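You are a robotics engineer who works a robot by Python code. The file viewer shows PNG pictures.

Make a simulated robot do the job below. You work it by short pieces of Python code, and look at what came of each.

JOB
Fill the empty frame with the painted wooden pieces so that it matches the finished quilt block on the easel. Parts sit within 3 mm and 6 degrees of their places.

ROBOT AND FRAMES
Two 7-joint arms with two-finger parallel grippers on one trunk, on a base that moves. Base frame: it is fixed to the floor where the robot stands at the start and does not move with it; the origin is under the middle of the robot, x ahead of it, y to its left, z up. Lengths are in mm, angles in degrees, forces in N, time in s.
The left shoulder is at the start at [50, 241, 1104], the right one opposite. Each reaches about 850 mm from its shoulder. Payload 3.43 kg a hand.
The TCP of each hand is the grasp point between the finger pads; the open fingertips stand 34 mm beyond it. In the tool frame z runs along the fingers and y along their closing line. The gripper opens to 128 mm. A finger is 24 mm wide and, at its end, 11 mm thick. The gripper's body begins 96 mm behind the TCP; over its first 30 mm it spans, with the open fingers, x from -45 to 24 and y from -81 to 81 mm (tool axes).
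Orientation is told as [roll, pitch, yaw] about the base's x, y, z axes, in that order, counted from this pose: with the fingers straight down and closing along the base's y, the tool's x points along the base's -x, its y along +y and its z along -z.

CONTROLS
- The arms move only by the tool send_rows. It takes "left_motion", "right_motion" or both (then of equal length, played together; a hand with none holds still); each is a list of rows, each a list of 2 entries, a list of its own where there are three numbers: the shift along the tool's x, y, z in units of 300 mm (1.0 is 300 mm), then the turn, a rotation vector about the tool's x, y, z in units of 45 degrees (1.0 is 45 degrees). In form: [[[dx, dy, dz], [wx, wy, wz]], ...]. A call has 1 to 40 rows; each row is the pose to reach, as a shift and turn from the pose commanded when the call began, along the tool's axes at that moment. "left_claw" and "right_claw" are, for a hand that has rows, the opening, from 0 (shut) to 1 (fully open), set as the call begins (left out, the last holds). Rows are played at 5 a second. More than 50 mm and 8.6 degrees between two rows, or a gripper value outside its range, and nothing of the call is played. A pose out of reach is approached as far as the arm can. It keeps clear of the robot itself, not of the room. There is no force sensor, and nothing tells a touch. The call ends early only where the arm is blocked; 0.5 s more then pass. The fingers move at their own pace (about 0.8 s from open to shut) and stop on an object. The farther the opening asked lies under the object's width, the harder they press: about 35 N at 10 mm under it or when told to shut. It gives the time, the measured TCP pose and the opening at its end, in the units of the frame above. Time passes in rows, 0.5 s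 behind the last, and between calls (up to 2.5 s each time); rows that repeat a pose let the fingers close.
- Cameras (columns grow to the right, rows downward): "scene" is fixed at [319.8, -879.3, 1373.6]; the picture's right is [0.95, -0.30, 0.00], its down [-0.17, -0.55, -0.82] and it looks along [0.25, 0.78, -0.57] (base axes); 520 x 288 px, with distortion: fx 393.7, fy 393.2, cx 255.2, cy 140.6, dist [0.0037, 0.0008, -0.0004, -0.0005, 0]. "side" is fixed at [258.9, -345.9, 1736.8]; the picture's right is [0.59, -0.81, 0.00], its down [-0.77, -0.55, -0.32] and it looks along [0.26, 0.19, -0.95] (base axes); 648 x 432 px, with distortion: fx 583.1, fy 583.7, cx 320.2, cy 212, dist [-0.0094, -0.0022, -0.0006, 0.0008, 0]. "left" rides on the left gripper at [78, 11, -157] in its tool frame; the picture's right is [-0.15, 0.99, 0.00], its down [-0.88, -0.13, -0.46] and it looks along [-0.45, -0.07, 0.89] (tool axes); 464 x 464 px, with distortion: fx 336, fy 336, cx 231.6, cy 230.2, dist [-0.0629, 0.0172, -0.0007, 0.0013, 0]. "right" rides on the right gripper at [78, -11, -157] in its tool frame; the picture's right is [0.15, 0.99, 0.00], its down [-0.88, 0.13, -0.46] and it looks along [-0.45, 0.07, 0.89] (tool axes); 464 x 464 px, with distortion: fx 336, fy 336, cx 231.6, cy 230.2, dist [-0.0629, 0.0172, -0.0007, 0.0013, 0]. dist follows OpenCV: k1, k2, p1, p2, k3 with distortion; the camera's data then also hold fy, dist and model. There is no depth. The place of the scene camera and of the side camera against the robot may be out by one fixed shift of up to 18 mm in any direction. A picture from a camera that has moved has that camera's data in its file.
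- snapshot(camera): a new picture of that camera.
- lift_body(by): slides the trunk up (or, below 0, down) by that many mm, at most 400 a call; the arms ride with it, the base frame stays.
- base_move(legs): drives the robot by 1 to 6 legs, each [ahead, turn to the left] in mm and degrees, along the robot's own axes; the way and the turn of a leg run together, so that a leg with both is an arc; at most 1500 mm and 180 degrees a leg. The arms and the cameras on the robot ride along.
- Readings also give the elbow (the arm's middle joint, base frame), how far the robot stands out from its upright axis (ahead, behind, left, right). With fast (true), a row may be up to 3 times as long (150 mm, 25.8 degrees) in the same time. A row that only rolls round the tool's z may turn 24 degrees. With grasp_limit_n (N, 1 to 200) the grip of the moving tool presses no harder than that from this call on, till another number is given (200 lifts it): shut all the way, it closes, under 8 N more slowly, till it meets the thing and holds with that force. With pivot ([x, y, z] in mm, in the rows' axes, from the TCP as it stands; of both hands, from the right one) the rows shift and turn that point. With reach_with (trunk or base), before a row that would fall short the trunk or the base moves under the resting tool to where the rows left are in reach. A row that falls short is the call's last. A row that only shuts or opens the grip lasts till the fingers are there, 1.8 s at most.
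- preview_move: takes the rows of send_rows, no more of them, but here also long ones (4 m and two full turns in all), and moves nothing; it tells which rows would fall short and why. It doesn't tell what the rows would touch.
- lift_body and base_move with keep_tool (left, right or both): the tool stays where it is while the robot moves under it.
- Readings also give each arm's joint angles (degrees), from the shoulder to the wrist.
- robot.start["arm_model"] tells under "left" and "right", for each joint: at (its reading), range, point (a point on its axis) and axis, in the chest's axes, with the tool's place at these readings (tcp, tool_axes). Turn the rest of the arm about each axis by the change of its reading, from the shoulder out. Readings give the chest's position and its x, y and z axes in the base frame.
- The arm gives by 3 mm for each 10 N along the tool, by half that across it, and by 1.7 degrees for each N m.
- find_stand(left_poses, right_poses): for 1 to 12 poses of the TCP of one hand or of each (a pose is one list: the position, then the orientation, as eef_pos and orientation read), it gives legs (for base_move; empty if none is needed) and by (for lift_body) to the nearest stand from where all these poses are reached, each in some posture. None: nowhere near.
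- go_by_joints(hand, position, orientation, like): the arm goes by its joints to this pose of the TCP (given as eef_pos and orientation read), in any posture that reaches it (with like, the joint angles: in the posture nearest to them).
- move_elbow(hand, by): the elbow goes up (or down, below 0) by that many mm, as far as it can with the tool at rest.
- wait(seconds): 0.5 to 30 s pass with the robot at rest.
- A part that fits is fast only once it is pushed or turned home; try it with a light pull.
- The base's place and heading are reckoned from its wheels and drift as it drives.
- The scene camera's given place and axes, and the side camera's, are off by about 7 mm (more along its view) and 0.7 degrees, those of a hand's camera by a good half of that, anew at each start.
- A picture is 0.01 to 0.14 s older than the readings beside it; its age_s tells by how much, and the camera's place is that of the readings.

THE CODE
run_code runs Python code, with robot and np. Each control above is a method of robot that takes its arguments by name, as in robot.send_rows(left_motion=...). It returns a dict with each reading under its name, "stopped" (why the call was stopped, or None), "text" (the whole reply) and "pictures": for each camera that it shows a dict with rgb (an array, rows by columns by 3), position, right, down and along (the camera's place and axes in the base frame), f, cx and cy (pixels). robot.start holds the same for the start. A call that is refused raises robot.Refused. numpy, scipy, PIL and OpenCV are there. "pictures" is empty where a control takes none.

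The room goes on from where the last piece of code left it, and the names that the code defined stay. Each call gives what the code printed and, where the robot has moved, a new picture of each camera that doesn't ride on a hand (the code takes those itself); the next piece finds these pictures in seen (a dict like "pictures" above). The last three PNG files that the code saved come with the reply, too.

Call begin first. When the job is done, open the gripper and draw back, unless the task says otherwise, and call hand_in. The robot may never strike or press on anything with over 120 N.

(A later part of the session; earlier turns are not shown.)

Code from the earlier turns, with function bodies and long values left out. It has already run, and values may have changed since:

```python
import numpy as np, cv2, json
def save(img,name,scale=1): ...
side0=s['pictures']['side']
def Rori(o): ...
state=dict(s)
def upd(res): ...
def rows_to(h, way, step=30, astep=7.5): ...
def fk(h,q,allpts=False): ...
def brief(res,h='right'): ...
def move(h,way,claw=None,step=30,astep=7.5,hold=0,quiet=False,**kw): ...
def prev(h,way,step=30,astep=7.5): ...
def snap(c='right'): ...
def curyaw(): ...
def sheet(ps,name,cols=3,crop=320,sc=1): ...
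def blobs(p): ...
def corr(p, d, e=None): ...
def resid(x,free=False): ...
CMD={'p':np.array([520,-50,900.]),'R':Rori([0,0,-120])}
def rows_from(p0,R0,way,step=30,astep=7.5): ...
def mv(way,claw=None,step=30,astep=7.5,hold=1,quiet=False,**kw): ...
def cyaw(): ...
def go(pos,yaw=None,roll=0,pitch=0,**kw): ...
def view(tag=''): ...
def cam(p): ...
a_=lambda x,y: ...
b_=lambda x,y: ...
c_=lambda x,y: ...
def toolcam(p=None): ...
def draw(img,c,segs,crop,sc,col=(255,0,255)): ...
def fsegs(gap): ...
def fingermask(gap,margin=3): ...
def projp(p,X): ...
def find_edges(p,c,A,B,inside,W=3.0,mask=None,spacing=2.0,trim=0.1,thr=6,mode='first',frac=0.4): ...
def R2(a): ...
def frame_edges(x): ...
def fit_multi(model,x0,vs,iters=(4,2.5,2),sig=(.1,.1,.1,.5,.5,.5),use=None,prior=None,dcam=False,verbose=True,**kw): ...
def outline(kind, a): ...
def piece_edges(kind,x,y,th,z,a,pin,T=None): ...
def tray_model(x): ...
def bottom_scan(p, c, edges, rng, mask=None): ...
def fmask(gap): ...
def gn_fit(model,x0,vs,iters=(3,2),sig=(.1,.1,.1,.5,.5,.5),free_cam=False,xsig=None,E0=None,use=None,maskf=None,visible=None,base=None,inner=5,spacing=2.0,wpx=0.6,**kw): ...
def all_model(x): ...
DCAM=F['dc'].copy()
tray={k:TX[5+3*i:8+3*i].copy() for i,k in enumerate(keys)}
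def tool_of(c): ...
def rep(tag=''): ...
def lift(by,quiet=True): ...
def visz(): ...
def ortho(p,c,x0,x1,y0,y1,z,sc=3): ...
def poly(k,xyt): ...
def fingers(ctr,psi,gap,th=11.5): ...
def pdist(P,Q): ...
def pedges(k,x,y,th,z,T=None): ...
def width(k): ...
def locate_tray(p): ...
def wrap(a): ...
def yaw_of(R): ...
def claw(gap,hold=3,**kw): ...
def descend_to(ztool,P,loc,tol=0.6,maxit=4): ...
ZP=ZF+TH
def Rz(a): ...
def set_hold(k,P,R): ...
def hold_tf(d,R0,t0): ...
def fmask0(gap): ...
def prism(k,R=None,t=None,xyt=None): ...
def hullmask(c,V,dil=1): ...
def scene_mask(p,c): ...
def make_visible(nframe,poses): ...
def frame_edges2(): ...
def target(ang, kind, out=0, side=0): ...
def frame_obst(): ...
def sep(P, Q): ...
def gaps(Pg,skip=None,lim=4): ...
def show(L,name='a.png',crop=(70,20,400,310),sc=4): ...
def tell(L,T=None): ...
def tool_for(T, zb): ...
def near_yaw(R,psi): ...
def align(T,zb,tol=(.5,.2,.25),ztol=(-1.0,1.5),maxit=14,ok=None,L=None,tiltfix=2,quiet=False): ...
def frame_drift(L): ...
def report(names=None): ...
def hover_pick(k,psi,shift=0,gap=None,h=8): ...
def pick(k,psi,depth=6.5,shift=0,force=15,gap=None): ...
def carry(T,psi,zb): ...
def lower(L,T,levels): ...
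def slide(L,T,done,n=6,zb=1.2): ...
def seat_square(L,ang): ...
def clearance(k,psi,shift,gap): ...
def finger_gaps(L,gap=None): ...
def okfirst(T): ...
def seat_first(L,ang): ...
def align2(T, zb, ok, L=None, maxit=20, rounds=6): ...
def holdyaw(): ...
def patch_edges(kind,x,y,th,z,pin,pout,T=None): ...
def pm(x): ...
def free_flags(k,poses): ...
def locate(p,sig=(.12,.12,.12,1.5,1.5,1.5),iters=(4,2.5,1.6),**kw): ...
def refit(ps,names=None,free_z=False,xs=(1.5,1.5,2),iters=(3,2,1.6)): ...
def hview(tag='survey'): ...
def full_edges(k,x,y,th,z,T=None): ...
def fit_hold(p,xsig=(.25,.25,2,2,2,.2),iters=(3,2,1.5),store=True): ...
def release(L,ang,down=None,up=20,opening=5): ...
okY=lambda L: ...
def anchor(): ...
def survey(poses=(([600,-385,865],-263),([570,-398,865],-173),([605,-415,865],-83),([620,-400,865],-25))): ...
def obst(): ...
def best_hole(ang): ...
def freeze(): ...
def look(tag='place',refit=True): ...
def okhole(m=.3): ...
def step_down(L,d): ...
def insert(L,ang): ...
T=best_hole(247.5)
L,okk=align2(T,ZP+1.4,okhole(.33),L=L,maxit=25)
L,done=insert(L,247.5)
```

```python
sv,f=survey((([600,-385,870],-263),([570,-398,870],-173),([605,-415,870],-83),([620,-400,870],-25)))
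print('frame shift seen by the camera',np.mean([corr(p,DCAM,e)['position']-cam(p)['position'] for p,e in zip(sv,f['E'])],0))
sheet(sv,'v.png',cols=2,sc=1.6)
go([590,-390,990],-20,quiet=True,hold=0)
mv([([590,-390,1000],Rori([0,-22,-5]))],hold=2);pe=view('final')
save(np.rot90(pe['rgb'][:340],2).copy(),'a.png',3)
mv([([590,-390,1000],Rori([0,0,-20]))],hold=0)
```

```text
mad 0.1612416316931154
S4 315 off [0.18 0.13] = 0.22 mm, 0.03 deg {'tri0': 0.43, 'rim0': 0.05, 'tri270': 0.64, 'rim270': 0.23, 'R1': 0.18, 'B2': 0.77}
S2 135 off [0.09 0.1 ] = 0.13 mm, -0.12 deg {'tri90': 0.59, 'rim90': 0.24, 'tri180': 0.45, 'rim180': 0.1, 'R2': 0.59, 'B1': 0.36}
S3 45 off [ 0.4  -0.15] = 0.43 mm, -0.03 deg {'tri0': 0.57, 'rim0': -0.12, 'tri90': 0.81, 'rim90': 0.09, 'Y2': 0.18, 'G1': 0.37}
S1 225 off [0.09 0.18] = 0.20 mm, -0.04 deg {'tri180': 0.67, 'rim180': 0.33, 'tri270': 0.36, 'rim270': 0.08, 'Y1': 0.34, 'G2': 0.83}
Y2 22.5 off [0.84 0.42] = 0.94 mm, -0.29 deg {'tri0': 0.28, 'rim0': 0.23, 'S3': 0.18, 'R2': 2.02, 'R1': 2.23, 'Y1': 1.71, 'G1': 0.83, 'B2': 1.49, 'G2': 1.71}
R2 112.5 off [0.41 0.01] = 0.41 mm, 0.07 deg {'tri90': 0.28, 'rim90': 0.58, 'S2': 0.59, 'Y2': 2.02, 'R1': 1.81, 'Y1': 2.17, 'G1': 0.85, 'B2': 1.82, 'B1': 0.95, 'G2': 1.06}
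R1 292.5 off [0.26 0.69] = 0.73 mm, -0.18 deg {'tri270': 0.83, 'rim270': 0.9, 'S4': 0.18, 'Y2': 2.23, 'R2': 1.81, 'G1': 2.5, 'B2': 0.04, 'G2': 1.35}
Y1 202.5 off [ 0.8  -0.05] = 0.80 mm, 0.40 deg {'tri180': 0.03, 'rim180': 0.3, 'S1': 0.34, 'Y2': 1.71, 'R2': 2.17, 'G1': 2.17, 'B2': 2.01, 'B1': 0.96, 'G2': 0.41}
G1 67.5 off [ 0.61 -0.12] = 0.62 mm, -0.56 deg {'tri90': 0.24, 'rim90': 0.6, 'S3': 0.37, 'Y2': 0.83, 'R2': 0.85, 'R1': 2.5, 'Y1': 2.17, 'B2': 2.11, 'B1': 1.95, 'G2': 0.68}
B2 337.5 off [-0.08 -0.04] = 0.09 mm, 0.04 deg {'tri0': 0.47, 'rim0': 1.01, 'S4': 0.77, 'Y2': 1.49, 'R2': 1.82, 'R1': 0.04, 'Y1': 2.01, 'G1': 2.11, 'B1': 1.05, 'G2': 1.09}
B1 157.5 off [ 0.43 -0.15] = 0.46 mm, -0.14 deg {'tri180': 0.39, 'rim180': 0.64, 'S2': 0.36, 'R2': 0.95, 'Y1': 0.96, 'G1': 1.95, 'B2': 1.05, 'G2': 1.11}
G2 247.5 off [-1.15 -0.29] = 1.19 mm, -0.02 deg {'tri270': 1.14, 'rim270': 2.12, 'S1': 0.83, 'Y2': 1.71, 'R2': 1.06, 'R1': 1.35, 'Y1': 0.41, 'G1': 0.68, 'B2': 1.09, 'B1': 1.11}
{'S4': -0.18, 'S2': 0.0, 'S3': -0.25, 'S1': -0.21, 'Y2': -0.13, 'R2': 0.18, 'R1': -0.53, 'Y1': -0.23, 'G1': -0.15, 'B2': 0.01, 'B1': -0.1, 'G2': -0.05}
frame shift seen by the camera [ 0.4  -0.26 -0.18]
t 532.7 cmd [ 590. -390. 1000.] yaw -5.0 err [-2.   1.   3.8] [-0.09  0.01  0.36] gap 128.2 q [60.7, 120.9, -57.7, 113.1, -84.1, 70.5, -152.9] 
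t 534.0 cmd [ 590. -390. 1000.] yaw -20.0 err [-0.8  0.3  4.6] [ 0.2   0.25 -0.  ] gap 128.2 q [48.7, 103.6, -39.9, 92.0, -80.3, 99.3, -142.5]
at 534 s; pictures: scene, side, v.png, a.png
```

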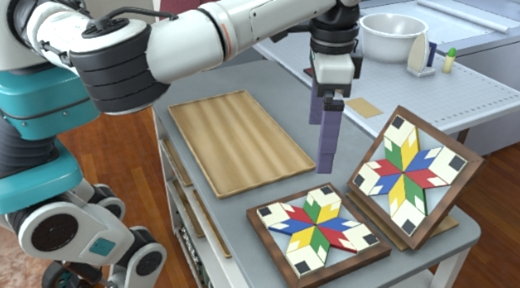

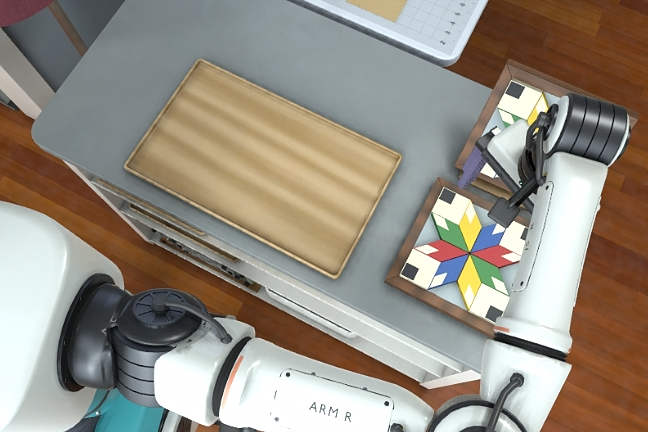

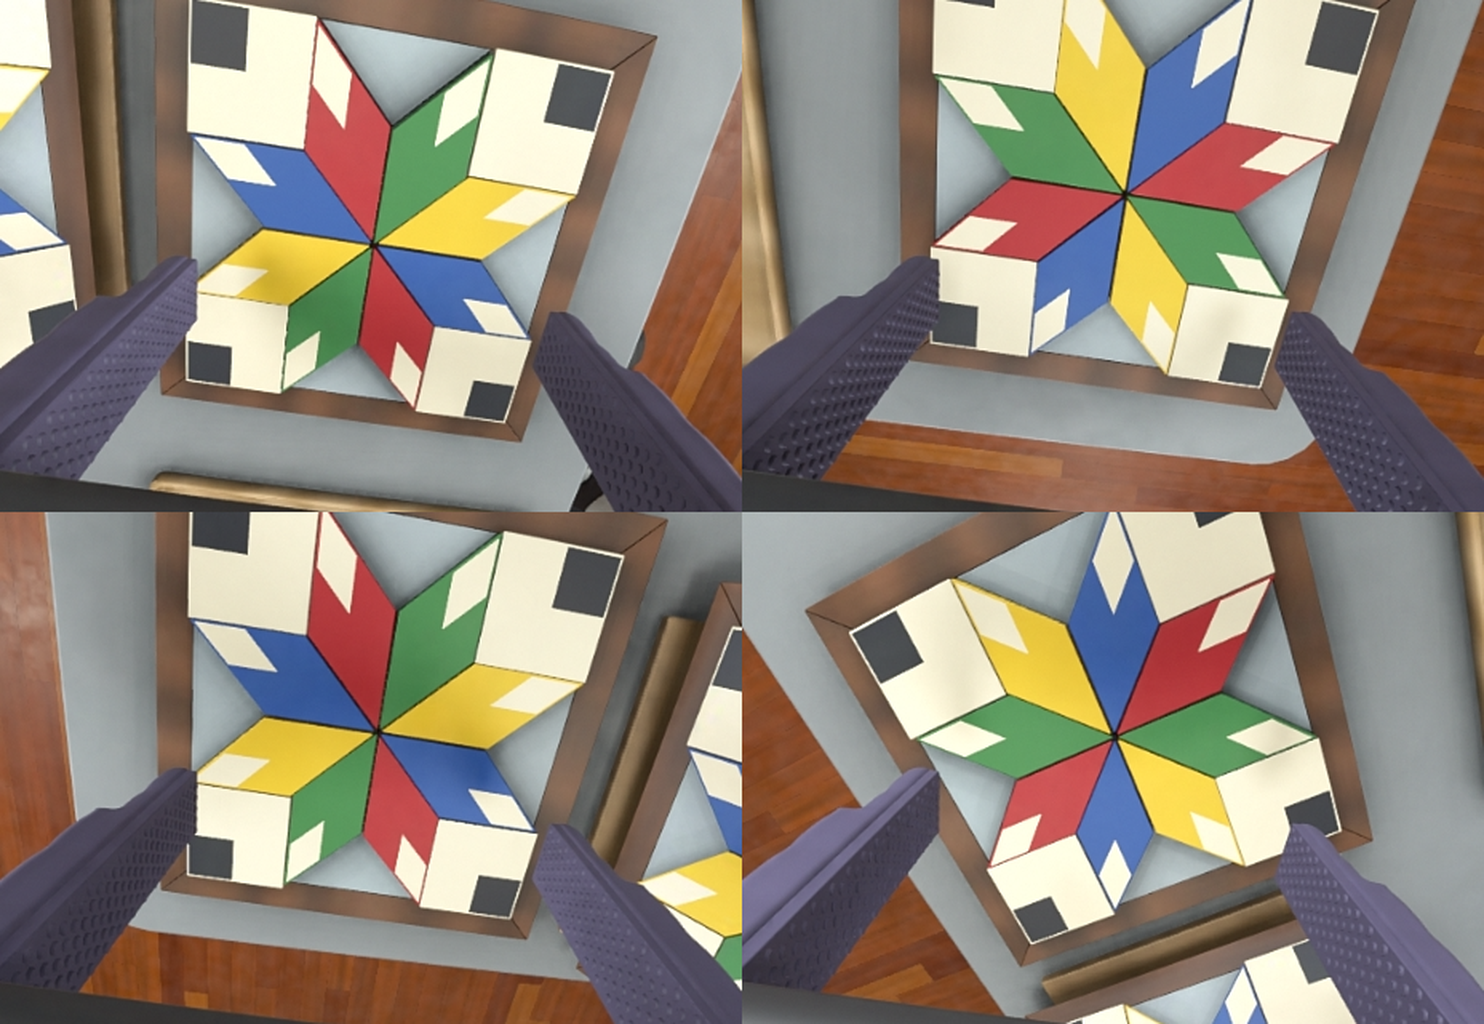

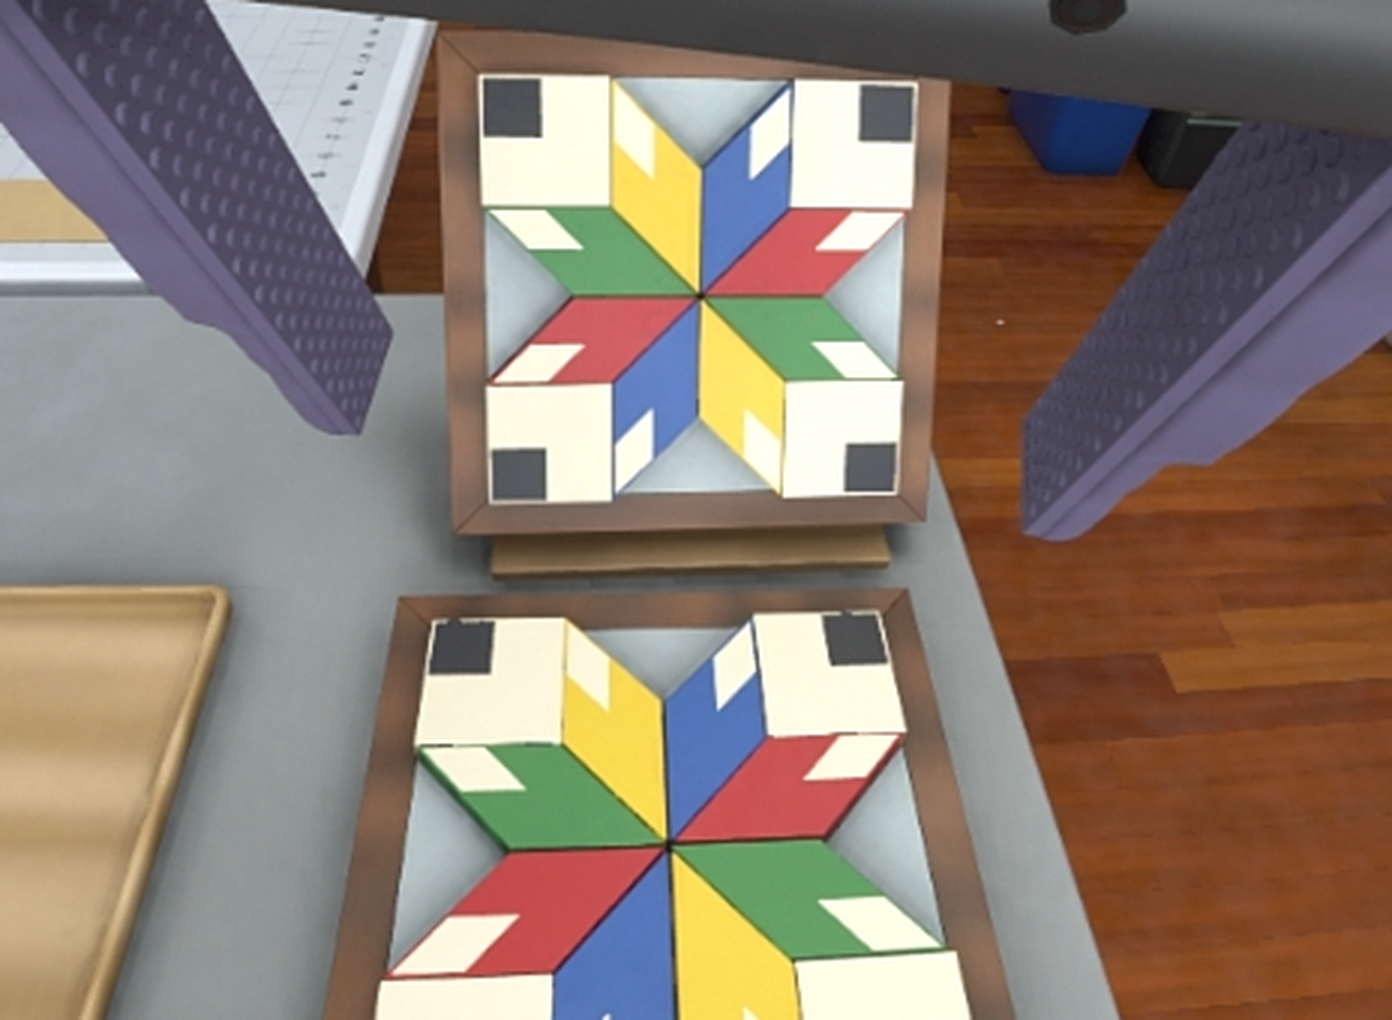

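```python
way=[([450,-120,1060],Rori([0,0,0]))]
print(robot.preview_move(right_motion=rows_from(CMD['p'],CMD['R'],way))['text'])
mv(way,claw=1.0,step=25,hold=2)
res=upd(robot.wait(seconds=2));print(res['text'])
ps=robot.snapshot(camera='scene')['pictures']['scene'];pd=robot.snapshot(camera='side')['pictures']['side']
save(np.hstack([side0['rgb'][40:360,370:648],pd['rgb'][40:360,370:648]]),'a.png',2.8)
save(ps['rgb'][90:288,220:500],'b.png',4)
```

```text
every row is in reach
t 537.3 cmd [ 450. -120. 1060.] yaw 0.0 err [-1.2 -0.2  5.1] [-0.   0.2  0.2] gap 128.2 q [102.7, 72.3, -66.3, 129.8, -62.1, 114.0, -91.4] 
t: 539.3
left_eef_pos: [202.8, 420.3, 1111.5]
left_orientation: [-0.1, -0.1, 154.5]
left_finger_gap: 128.1
left_joint angles: [128.2, 70.5, -86.5, 123.9, -55.1, 114.2, 11.4]
left_elbow: [-23.9, 569.5, 1212.6]
right_eef_pos: [449.1, -120.2, 1065.1]
right_orientation: [0.1, 0.2, 0.2]
right_finger_gap: 128.2
right_joint angles: [102.7, 72.5, -66.3, 129.8, -62.1, 113.9, -91.6]
right_elbow: [424.8, -389.6, 1169.7]
trunk travel left (down, up): [-306.0, 95.0]
robot x, y, heading: [65.4, 30.6, 24.8]
stands out: [359.0, 280.0, 589.0, 597.0]
chest position: [62.8, 29.0, 1137.3]
chest axes: [[0.9103, 0.4141, 0.0], [-0.4141, 0.9103, 0.0], [0.0, 0.0, 1.0]]
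at 539 s; pictures: scene, side, a.png, b.png
```

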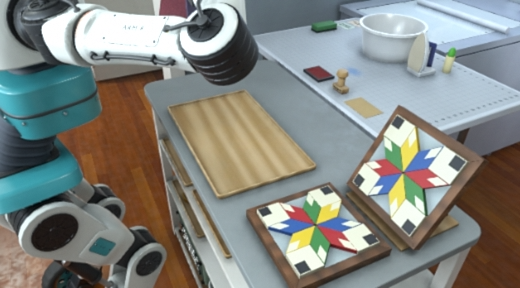

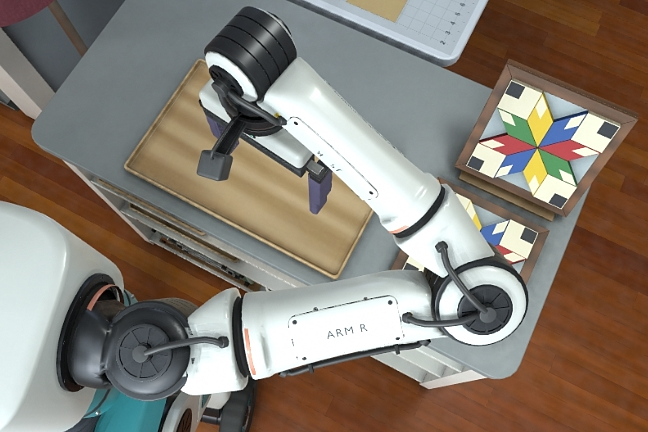

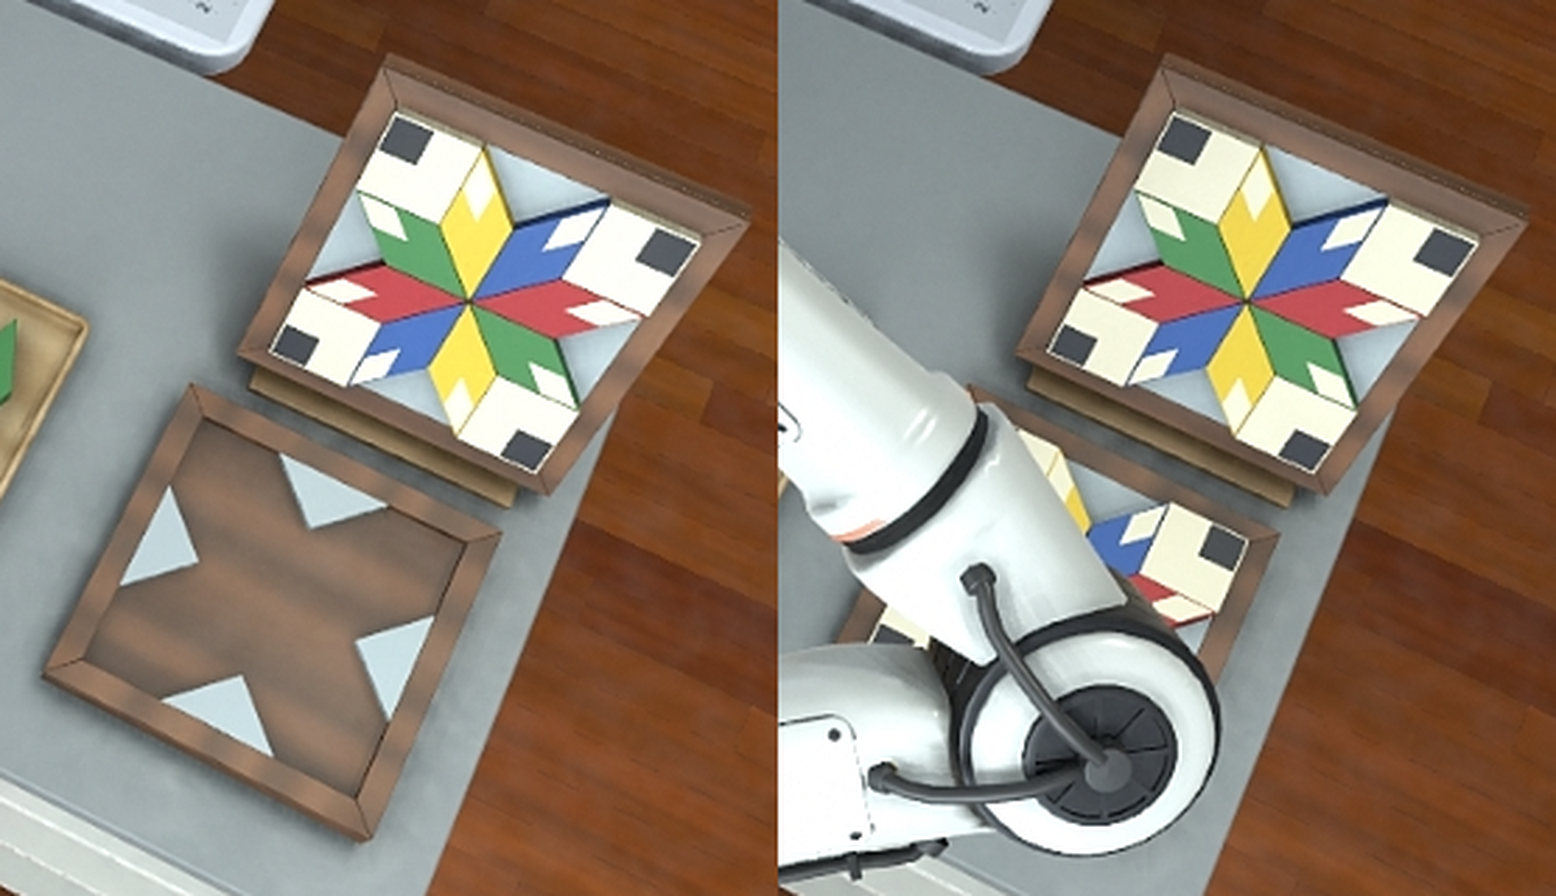

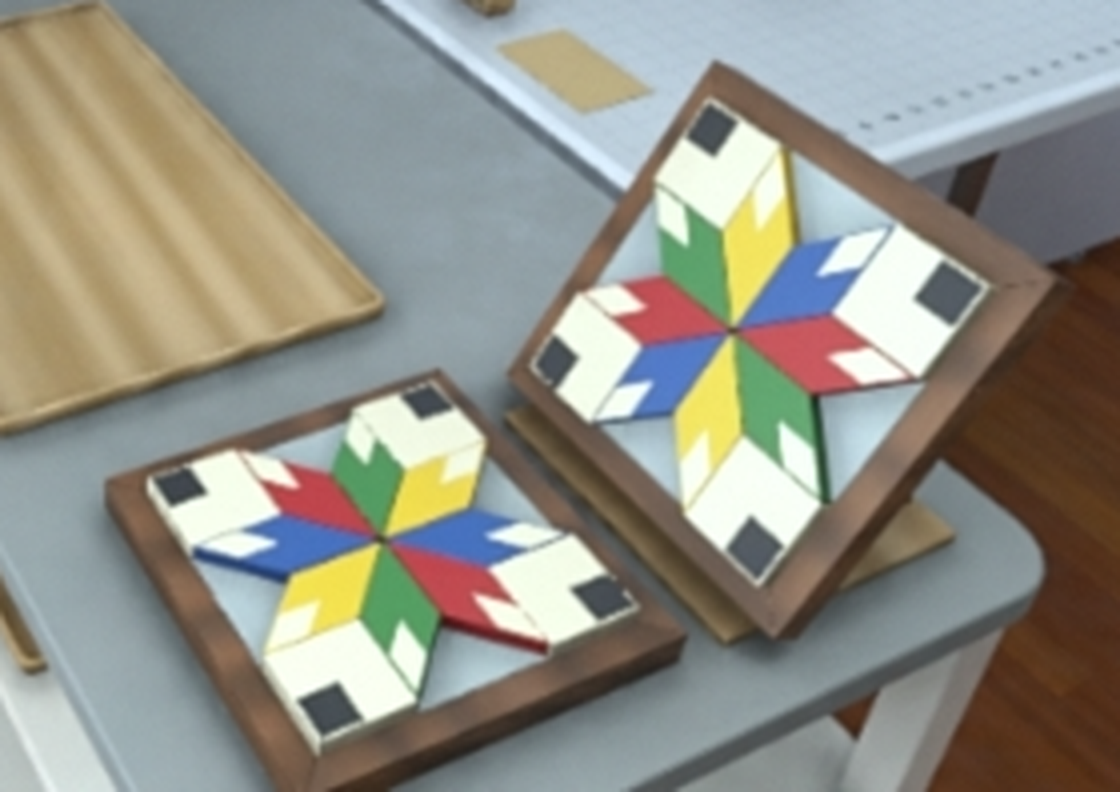

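Request:
hand_in()

```text
Handed in.
```

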